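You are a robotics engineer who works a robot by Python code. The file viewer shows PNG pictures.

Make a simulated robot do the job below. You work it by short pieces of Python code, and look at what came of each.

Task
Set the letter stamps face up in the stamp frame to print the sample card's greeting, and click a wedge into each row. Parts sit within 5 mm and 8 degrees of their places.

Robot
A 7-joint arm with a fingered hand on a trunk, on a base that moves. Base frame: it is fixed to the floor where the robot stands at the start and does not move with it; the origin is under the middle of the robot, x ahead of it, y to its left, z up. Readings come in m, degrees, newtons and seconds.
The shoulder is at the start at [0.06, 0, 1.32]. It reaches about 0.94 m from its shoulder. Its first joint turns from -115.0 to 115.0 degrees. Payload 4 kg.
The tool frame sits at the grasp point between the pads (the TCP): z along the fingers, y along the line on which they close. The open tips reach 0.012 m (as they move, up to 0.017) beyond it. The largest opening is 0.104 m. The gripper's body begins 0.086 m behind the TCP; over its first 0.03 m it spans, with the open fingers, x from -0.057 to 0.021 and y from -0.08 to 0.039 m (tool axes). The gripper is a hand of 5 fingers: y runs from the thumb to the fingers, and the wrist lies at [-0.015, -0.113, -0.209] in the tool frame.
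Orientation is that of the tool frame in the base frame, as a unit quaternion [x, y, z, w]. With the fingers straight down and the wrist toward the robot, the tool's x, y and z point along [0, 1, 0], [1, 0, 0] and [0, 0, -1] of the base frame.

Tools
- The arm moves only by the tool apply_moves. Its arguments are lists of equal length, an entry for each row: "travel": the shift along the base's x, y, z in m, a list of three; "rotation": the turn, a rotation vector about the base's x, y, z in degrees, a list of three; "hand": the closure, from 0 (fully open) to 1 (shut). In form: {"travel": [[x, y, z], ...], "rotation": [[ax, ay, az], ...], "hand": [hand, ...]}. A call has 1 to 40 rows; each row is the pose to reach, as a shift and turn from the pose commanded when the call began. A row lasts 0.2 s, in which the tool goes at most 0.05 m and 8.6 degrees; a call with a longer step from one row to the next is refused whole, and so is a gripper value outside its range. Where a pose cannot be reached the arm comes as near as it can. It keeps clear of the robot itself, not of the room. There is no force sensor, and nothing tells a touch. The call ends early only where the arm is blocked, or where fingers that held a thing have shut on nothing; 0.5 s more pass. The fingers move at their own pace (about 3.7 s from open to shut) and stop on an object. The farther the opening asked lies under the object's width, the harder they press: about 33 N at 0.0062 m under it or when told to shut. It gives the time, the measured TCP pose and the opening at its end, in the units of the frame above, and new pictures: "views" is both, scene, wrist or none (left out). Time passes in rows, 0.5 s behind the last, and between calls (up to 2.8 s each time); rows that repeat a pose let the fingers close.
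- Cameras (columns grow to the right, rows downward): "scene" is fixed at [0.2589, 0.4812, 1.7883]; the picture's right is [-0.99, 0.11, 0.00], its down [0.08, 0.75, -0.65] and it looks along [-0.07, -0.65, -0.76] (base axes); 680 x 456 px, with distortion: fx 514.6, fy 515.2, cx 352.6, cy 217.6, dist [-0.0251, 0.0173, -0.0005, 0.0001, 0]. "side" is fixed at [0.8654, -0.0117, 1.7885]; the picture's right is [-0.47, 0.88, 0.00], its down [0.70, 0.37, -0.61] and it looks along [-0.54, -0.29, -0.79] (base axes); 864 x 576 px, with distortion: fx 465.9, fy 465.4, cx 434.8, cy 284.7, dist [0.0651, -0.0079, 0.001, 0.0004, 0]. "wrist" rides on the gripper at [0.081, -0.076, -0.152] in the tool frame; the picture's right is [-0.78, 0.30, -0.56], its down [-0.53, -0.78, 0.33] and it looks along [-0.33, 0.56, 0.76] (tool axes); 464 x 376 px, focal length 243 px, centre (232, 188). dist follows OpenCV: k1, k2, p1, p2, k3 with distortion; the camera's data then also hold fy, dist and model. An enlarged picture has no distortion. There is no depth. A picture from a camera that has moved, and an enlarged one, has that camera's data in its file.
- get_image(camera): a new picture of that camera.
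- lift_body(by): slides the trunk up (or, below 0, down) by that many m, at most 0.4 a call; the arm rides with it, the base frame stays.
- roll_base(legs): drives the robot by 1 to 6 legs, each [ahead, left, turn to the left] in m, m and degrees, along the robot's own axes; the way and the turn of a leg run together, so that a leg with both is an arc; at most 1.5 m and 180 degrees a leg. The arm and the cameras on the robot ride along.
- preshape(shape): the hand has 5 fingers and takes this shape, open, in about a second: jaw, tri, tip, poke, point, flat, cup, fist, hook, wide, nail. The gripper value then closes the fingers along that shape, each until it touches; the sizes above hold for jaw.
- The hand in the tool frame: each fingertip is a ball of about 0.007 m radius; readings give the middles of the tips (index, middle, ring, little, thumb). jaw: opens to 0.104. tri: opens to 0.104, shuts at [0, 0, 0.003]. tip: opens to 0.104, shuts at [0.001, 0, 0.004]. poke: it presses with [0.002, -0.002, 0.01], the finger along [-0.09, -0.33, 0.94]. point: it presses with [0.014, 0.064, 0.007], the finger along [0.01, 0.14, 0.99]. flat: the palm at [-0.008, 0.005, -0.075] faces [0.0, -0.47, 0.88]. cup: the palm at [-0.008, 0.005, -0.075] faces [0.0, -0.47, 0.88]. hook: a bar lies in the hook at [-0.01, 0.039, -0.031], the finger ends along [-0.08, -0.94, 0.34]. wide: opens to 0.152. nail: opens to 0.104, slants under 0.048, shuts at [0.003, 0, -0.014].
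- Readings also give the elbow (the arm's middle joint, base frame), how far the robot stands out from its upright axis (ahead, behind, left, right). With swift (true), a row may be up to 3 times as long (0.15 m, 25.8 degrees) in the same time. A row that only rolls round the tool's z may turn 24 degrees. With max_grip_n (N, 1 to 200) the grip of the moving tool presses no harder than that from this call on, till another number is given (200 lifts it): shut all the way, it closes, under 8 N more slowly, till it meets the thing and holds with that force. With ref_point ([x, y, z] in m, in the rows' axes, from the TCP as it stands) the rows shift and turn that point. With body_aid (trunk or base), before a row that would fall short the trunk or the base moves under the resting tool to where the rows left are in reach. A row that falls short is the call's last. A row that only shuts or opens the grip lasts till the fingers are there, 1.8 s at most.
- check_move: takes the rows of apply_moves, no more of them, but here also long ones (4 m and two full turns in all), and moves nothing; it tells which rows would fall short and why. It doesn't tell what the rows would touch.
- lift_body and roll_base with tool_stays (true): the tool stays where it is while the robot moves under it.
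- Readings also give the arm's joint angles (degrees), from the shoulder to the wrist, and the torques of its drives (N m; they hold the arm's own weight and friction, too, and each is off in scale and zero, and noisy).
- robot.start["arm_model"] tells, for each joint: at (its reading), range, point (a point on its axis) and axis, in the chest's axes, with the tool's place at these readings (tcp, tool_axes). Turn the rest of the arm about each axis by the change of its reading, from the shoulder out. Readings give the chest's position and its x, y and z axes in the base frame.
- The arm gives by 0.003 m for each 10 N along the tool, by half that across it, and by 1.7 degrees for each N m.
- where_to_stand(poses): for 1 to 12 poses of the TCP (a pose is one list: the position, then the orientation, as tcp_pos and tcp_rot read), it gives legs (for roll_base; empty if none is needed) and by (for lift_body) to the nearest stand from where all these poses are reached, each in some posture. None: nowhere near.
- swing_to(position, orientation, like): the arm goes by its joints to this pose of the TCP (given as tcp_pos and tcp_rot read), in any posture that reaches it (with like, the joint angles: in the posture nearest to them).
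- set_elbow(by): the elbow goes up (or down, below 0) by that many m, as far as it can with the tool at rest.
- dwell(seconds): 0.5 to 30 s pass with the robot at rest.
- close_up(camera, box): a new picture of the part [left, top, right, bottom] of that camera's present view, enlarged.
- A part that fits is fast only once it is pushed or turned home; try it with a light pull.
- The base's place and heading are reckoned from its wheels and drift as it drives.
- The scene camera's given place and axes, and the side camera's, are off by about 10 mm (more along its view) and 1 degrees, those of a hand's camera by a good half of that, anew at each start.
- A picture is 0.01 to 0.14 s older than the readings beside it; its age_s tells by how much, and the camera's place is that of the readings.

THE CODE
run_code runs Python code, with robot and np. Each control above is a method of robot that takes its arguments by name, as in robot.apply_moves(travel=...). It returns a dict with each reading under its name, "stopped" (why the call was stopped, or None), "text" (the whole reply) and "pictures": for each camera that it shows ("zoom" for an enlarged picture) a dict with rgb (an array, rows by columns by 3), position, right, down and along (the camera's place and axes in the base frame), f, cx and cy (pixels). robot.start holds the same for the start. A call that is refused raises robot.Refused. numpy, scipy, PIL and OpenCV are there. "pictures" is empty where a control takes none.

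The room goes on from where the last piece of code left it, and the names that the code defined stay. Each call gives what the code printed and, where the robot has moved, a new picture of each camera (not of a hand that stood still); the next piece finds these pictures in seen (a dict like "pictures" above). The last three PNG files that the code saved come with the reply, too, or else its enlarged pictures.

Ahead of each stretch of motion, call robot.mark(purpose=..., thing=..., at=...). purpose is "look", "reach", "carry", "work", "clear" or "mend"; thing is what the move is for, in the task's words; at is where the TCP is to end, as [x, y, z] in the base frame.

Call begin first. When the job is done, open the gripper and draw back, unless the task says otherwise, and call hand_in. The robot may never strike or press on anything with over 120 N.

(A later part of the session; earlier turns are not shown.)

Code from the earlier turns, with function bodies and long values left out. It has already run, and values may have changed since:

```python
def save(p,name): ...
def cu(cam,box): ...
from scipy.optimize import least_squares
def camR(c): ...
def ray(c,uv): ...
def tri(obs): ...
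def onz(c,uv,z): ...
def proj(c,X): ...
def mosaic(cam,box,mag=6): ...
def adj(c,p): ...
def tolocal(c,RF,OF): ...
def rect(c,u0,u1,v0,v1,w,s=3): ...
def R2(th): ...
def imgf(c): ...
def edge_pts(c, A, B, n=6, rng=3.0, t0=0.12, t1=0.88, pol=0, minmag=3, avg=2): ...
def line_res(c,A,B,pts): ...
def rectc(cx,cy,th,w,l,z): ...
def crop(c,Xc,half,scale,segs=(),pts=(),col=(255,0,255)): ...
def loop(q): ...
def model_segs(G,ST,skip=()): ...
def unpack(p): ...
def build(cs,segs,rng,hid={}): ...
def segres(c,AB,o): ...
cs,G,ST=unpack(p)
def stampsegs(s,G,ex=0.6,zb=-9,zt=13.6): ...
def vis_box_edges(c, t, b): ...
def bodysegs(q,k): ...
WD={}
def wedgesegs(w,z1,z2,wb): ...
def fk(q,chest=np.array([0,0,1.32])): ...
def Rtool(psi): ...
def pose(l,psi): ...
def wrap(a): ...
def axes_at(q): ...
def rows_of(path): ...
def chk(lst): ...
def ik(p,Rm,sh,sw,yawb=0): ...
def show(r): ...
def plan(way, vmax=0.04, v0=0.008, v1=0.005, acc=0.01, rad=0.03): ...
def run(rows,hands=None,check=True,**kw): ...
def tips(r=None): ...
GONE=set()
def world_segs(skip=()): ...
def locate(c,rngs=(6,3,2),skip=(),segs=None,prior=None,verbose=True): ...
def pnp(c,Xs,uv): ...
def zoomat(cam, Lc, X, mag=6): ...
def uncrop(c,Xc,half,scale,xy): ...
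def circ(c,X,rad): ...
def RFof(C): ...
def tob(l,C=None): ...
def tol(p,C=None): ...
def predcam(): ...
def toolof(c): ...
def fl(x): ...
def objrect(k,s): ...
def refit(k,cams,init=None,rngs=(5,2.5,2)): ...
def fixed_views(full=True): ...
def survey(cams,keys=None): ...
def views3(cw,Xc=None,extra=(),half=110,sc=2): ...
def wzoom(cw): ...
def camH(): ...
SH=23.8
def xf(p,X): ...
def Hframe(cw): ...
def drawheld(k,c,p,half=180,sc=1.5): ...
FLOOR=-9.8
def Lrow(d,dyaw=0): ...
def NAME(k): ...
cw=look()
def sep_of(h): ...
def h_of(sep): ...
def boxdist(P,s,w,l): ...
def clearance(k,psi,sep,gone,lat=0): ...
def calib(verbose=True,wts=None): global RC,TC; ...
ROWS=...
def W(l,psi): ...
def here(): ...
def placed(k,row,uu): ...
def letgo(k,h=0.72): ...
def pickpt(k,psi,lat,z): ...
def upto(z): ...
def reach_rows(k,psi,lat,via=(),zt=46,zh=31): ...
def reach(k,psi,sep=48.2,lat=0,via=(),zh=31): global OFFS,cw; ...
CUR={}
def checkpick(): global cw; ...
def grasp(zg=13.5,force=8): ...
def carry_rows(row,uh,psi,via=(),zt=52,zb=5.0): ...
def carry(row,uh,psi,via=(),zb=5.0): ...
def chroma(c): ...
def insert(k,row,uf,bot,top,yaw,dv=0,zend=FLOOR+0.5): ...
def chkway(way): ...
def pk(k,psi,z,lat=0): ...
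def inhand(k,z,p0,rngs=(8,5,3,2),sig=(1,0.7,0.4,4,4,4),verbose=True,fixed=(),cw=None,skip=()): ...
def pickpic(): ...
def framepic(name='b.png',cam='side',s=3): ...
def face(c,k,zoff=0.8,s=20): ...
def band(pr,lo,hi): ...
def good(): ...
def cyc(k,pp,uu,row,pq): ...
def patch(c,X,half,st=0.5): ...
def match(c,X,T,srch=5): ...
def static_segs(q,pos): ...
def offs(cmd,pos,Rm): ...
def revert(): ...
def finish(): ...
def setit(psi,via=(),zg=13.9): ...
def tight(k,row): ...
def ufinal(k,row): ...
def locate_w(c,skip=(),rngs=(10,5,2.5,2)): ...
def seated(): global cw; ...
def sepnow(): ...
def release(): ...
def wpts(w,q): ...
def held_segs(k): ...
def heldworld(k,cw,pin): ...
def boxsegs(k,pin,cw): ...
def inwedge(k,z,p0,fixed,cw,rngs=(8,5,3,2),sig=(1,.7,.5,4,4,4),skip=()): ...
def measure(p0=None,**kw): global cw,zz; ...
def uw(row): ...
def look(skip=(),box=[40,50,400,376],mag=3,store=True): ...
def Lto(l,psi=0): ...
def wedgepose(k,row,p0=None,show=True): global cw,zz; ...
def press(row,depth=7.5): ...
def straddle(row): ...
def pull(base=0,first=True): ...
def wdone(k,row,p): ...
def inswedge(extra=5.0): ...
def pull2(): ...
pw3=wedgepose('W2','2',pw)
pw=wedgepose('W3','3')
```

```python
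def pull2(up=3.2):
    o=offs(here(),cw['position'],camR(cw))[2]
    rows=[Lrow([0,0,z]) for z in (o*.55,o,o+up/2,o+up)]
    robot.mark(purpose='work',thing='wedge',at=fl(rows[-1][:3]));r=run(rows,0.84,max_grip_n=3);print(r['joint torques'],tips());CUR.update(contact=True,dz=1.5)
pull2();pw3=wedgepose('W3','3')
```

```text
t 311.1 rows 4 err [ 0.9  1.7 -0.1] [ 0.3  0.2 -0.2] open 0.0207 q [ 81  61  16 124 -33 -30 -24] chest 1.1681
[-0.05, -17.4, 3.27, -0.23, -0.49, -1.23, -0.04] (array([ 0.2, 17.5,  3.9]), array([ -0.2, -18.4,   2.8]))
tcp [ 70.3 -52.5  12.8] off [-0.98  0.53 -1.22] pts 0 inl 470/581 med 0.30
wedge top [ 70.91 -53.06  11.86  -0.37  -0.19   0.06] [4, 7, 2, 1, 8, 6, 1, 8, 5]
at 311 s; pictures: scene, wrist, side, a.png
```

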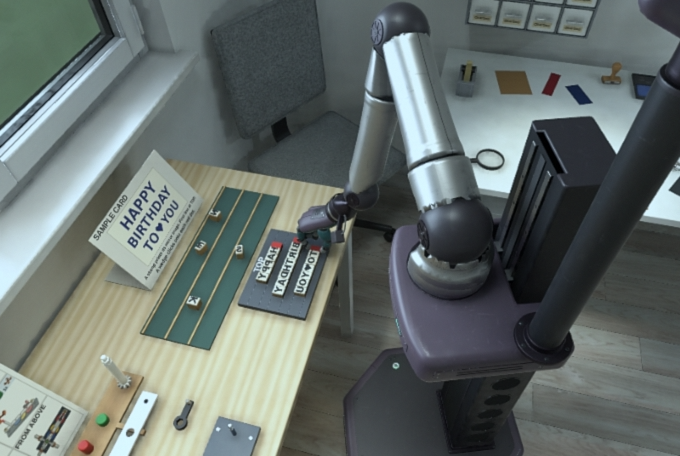

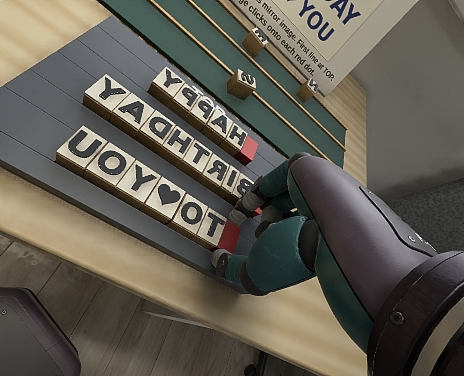

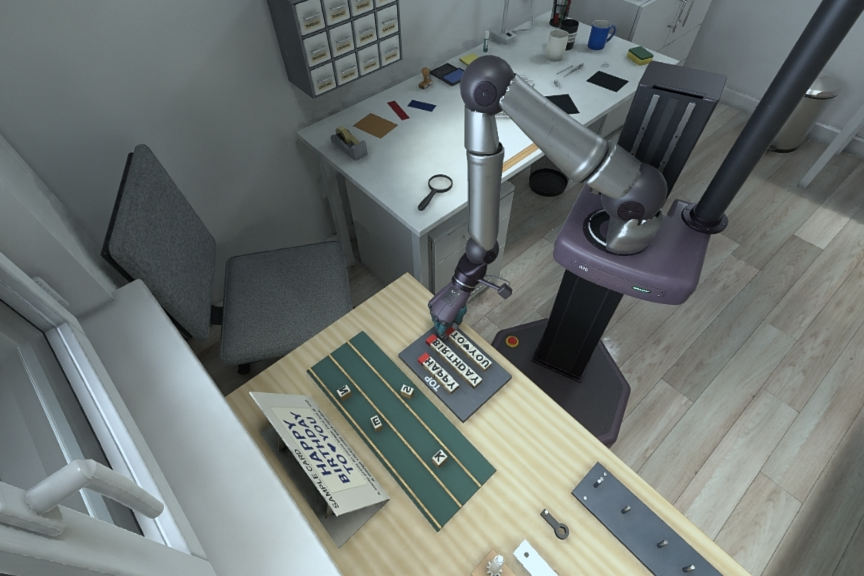

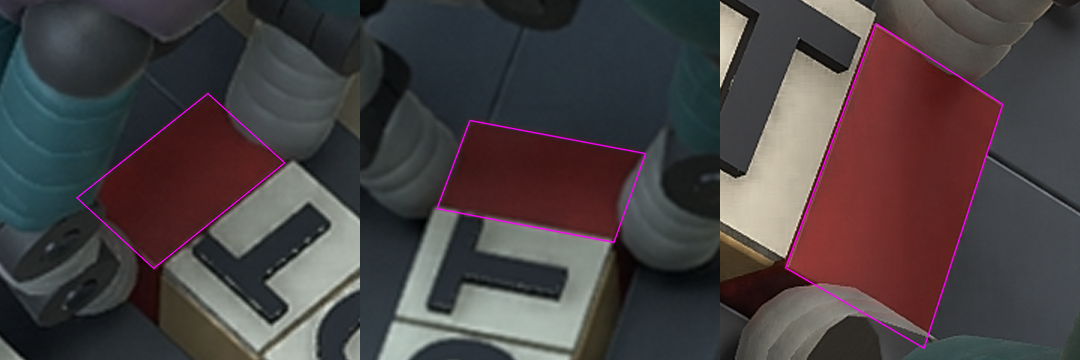

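```python
WD['W3'][:3]=[pw3[0],pw3[1],pw3[5]];WD['W3'][5]=pw3[2];GONE.discard('W3');CUR['contact']=False
rows=plan([upto(60),W([165,-30,160],0)],rad=0.015,vmax=0.03)
hs=[0.715]+[0.715 if tol(q[:3])[2]<40 else 0.0 for q in rows]
robot.mark(purpose='clear',thing='wedge',at=fl(rows[-1][:3]));r=run([here()]+rows,hs,max_grip_n=8)
FV=fixed_views()
def fit6(k,cams):
    o=ST[k] if k in ST else WD[k];w,L,z=(o[3],G['PL'],G['PZ']+(o[4] if len(o)>4 else 0)) if k in ST else o[3:6]
    p=np.array([o[0],o[1],z,0,0,o[2]]);p0=p.copy();tl=loop(rectc(0,0,0,w,L,0))
    for rng in (3,2,2):
        ob=[(c,A,B,edge_pts(c,xf(p,A),xf(p,B),7,rng,pol=1 if k in ST else 0,minmag=8)) for c in cams for A,B in tl]
        s=least_squares(lambda x:np.concatenate([line_res(c,xf(x,A),xf(x,B),q) for c,A,B,q in ob]+[(x-p0)/30]),p,loss='cauchy',f_scale=.5);p=s.x
    return p,int((abs(s.fun[:-6])<.6).sum())
for i in '123':
    ks=ROWS[i];slack=G['r'+i]-G['l'+i]-17.5-sum(ST[k][3]+.8 for k in ks[:-1])
    for j,k in enumerate(ks):
        p,n=fit6(k,FV);print(i,k.ljust(2),p.round(1),'dv %.1f'%(p[1]-G['v'+i]),('du %.1f'%(p[0]-tight(k,i)) if k in ST else ''),n)
survey(FV,['E','N','K','S'])
im=rect(FV[0],-120,120,-90,90,FLOOR+SH,2.8)
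save(np.hstack([im,im[:,::-1]]),'a.png')
```

```text
t 314.4 rows 10 err [-0.1  2.   1.3] [ 0.3  0.2 -0.1] open 0.0942 q [112  48  49 117 -17   7 -45] chest 1.168
1 Y3 [-39.5  45.5  14.4   0.2  -0.   -0.1] dv 0.4 du -0.3 56
1 P2 [-19.7  44.4  14.4   0.    1.7   0.1] dv -0.7 du -0.2 53
1 P1 [-1.6 44.3 14.5 -0.1  0.1  0.1] dv -0.8 du -0.3 49
1 A1 [19.  44.9 14.4  0.  -0.1 -0.1] dv -0.2 du 0.5 56
1 H1 [39.9 44.8 14.4  0.1 -0.7  0.3] dv -0.3 du 1.0 51
1 W1 [58.  45.  12.3  0.1 -2.   0.3] dv -0.1  50
2 Y1 [-66.2  -4.5  14.4   0.1   0.4  -0.8] dv -0.5 du -0.2 56
2 A2 [-44.7  -4.3  14.4   0.    0.7  -0.8] dv -0.3 du -0.2 56
2 D  [-23.7  -3.6  14.4   0.1   0.1  -0.1] dv 0.3 du -0.0 52
2 H2 [-4.2 -3.9 14.4  0.   0.6 -0.1] dv 0.0 du 0.1 51
2 T2 [15.2 -4.  14.4  0.1  0.5 -0.2] dv -0.1 du 0.1 56
2 R  [35.2 -4.6 14.4  0.   0.5 -0.2] dv -0.6 du 0.5 56
2 I  [51.3 -3.6 14.4 -0.  -0.1 -0.5] dv 0.4 du 0.9 56
2 B  [66.5 -3.6 14.4 -0.   0.2 -0.5] dv 0.3 du 1.2 51
2 W2 [85.1 -4.  12.2 -0.2 -0.1  0.8] dv -0.0  47
3 U  [-53.4 -52.7  14.3   0.    0.6  -0.1] dv 0.2 du -0.4 56
3 O1 [-33.6 -52.5  14.3   0.    0.6  -0.2] dv 0.4 du -0.2 56
3 Y2 [-12.4 -52.7  14.4   0.    0.8  -0.6] dv 0.2 du -0.2 56
3 V  [  9.5 -52.7  14.4   0.   -0.   -0.2] dv 0.2 du 0.1 55
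3 O2 [ 31.8 -53.4  14.3  -0.    1.1   0. ] dv -0.5 du 0.9 56
3 T1 [ 52.2 -53.3  14.4   0.    0.7   0.2] dv -0.4 du 1.0 55
3 W3 [ 70.6 -53.   12.2  -0.2  -2.6   0.3] dv -0.0  50
E n44; N n42; K n47; S n47
at 317 s; pictures: scene, wrist, side, a.png
```

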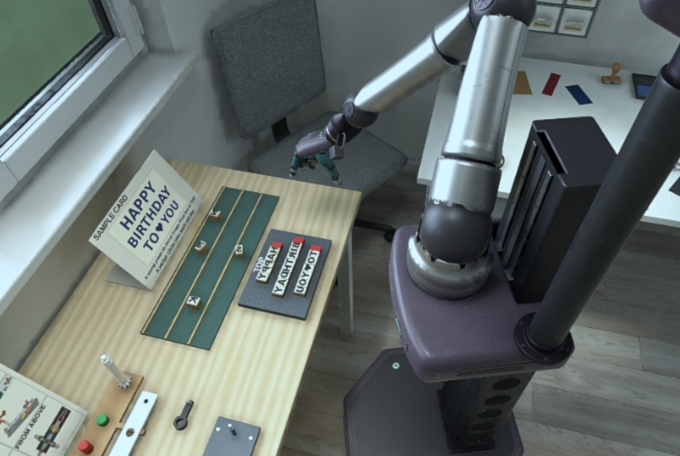

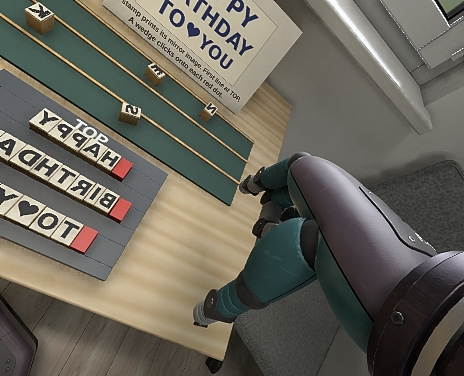

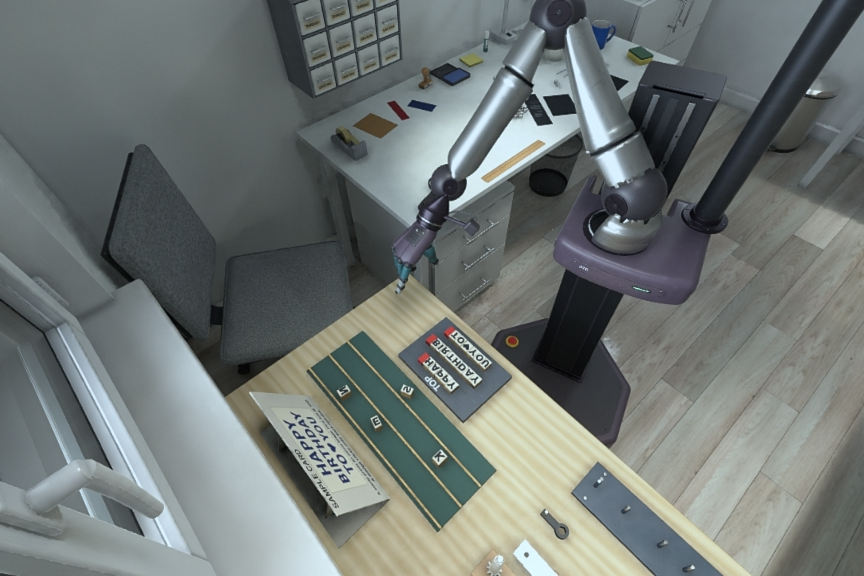

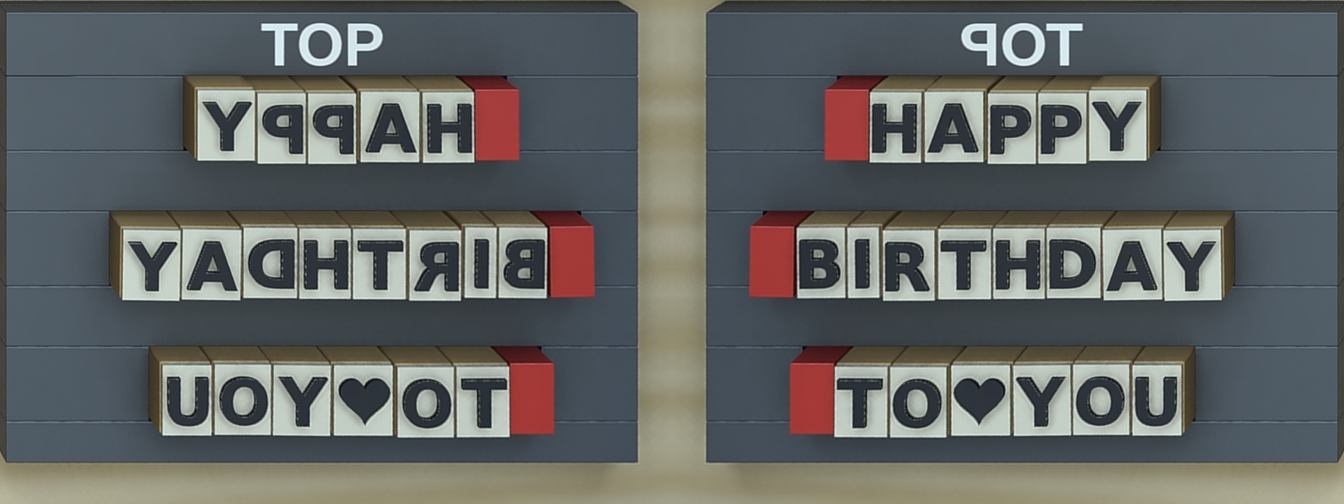

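Request:
hand_in()

```text
Handed in.
```

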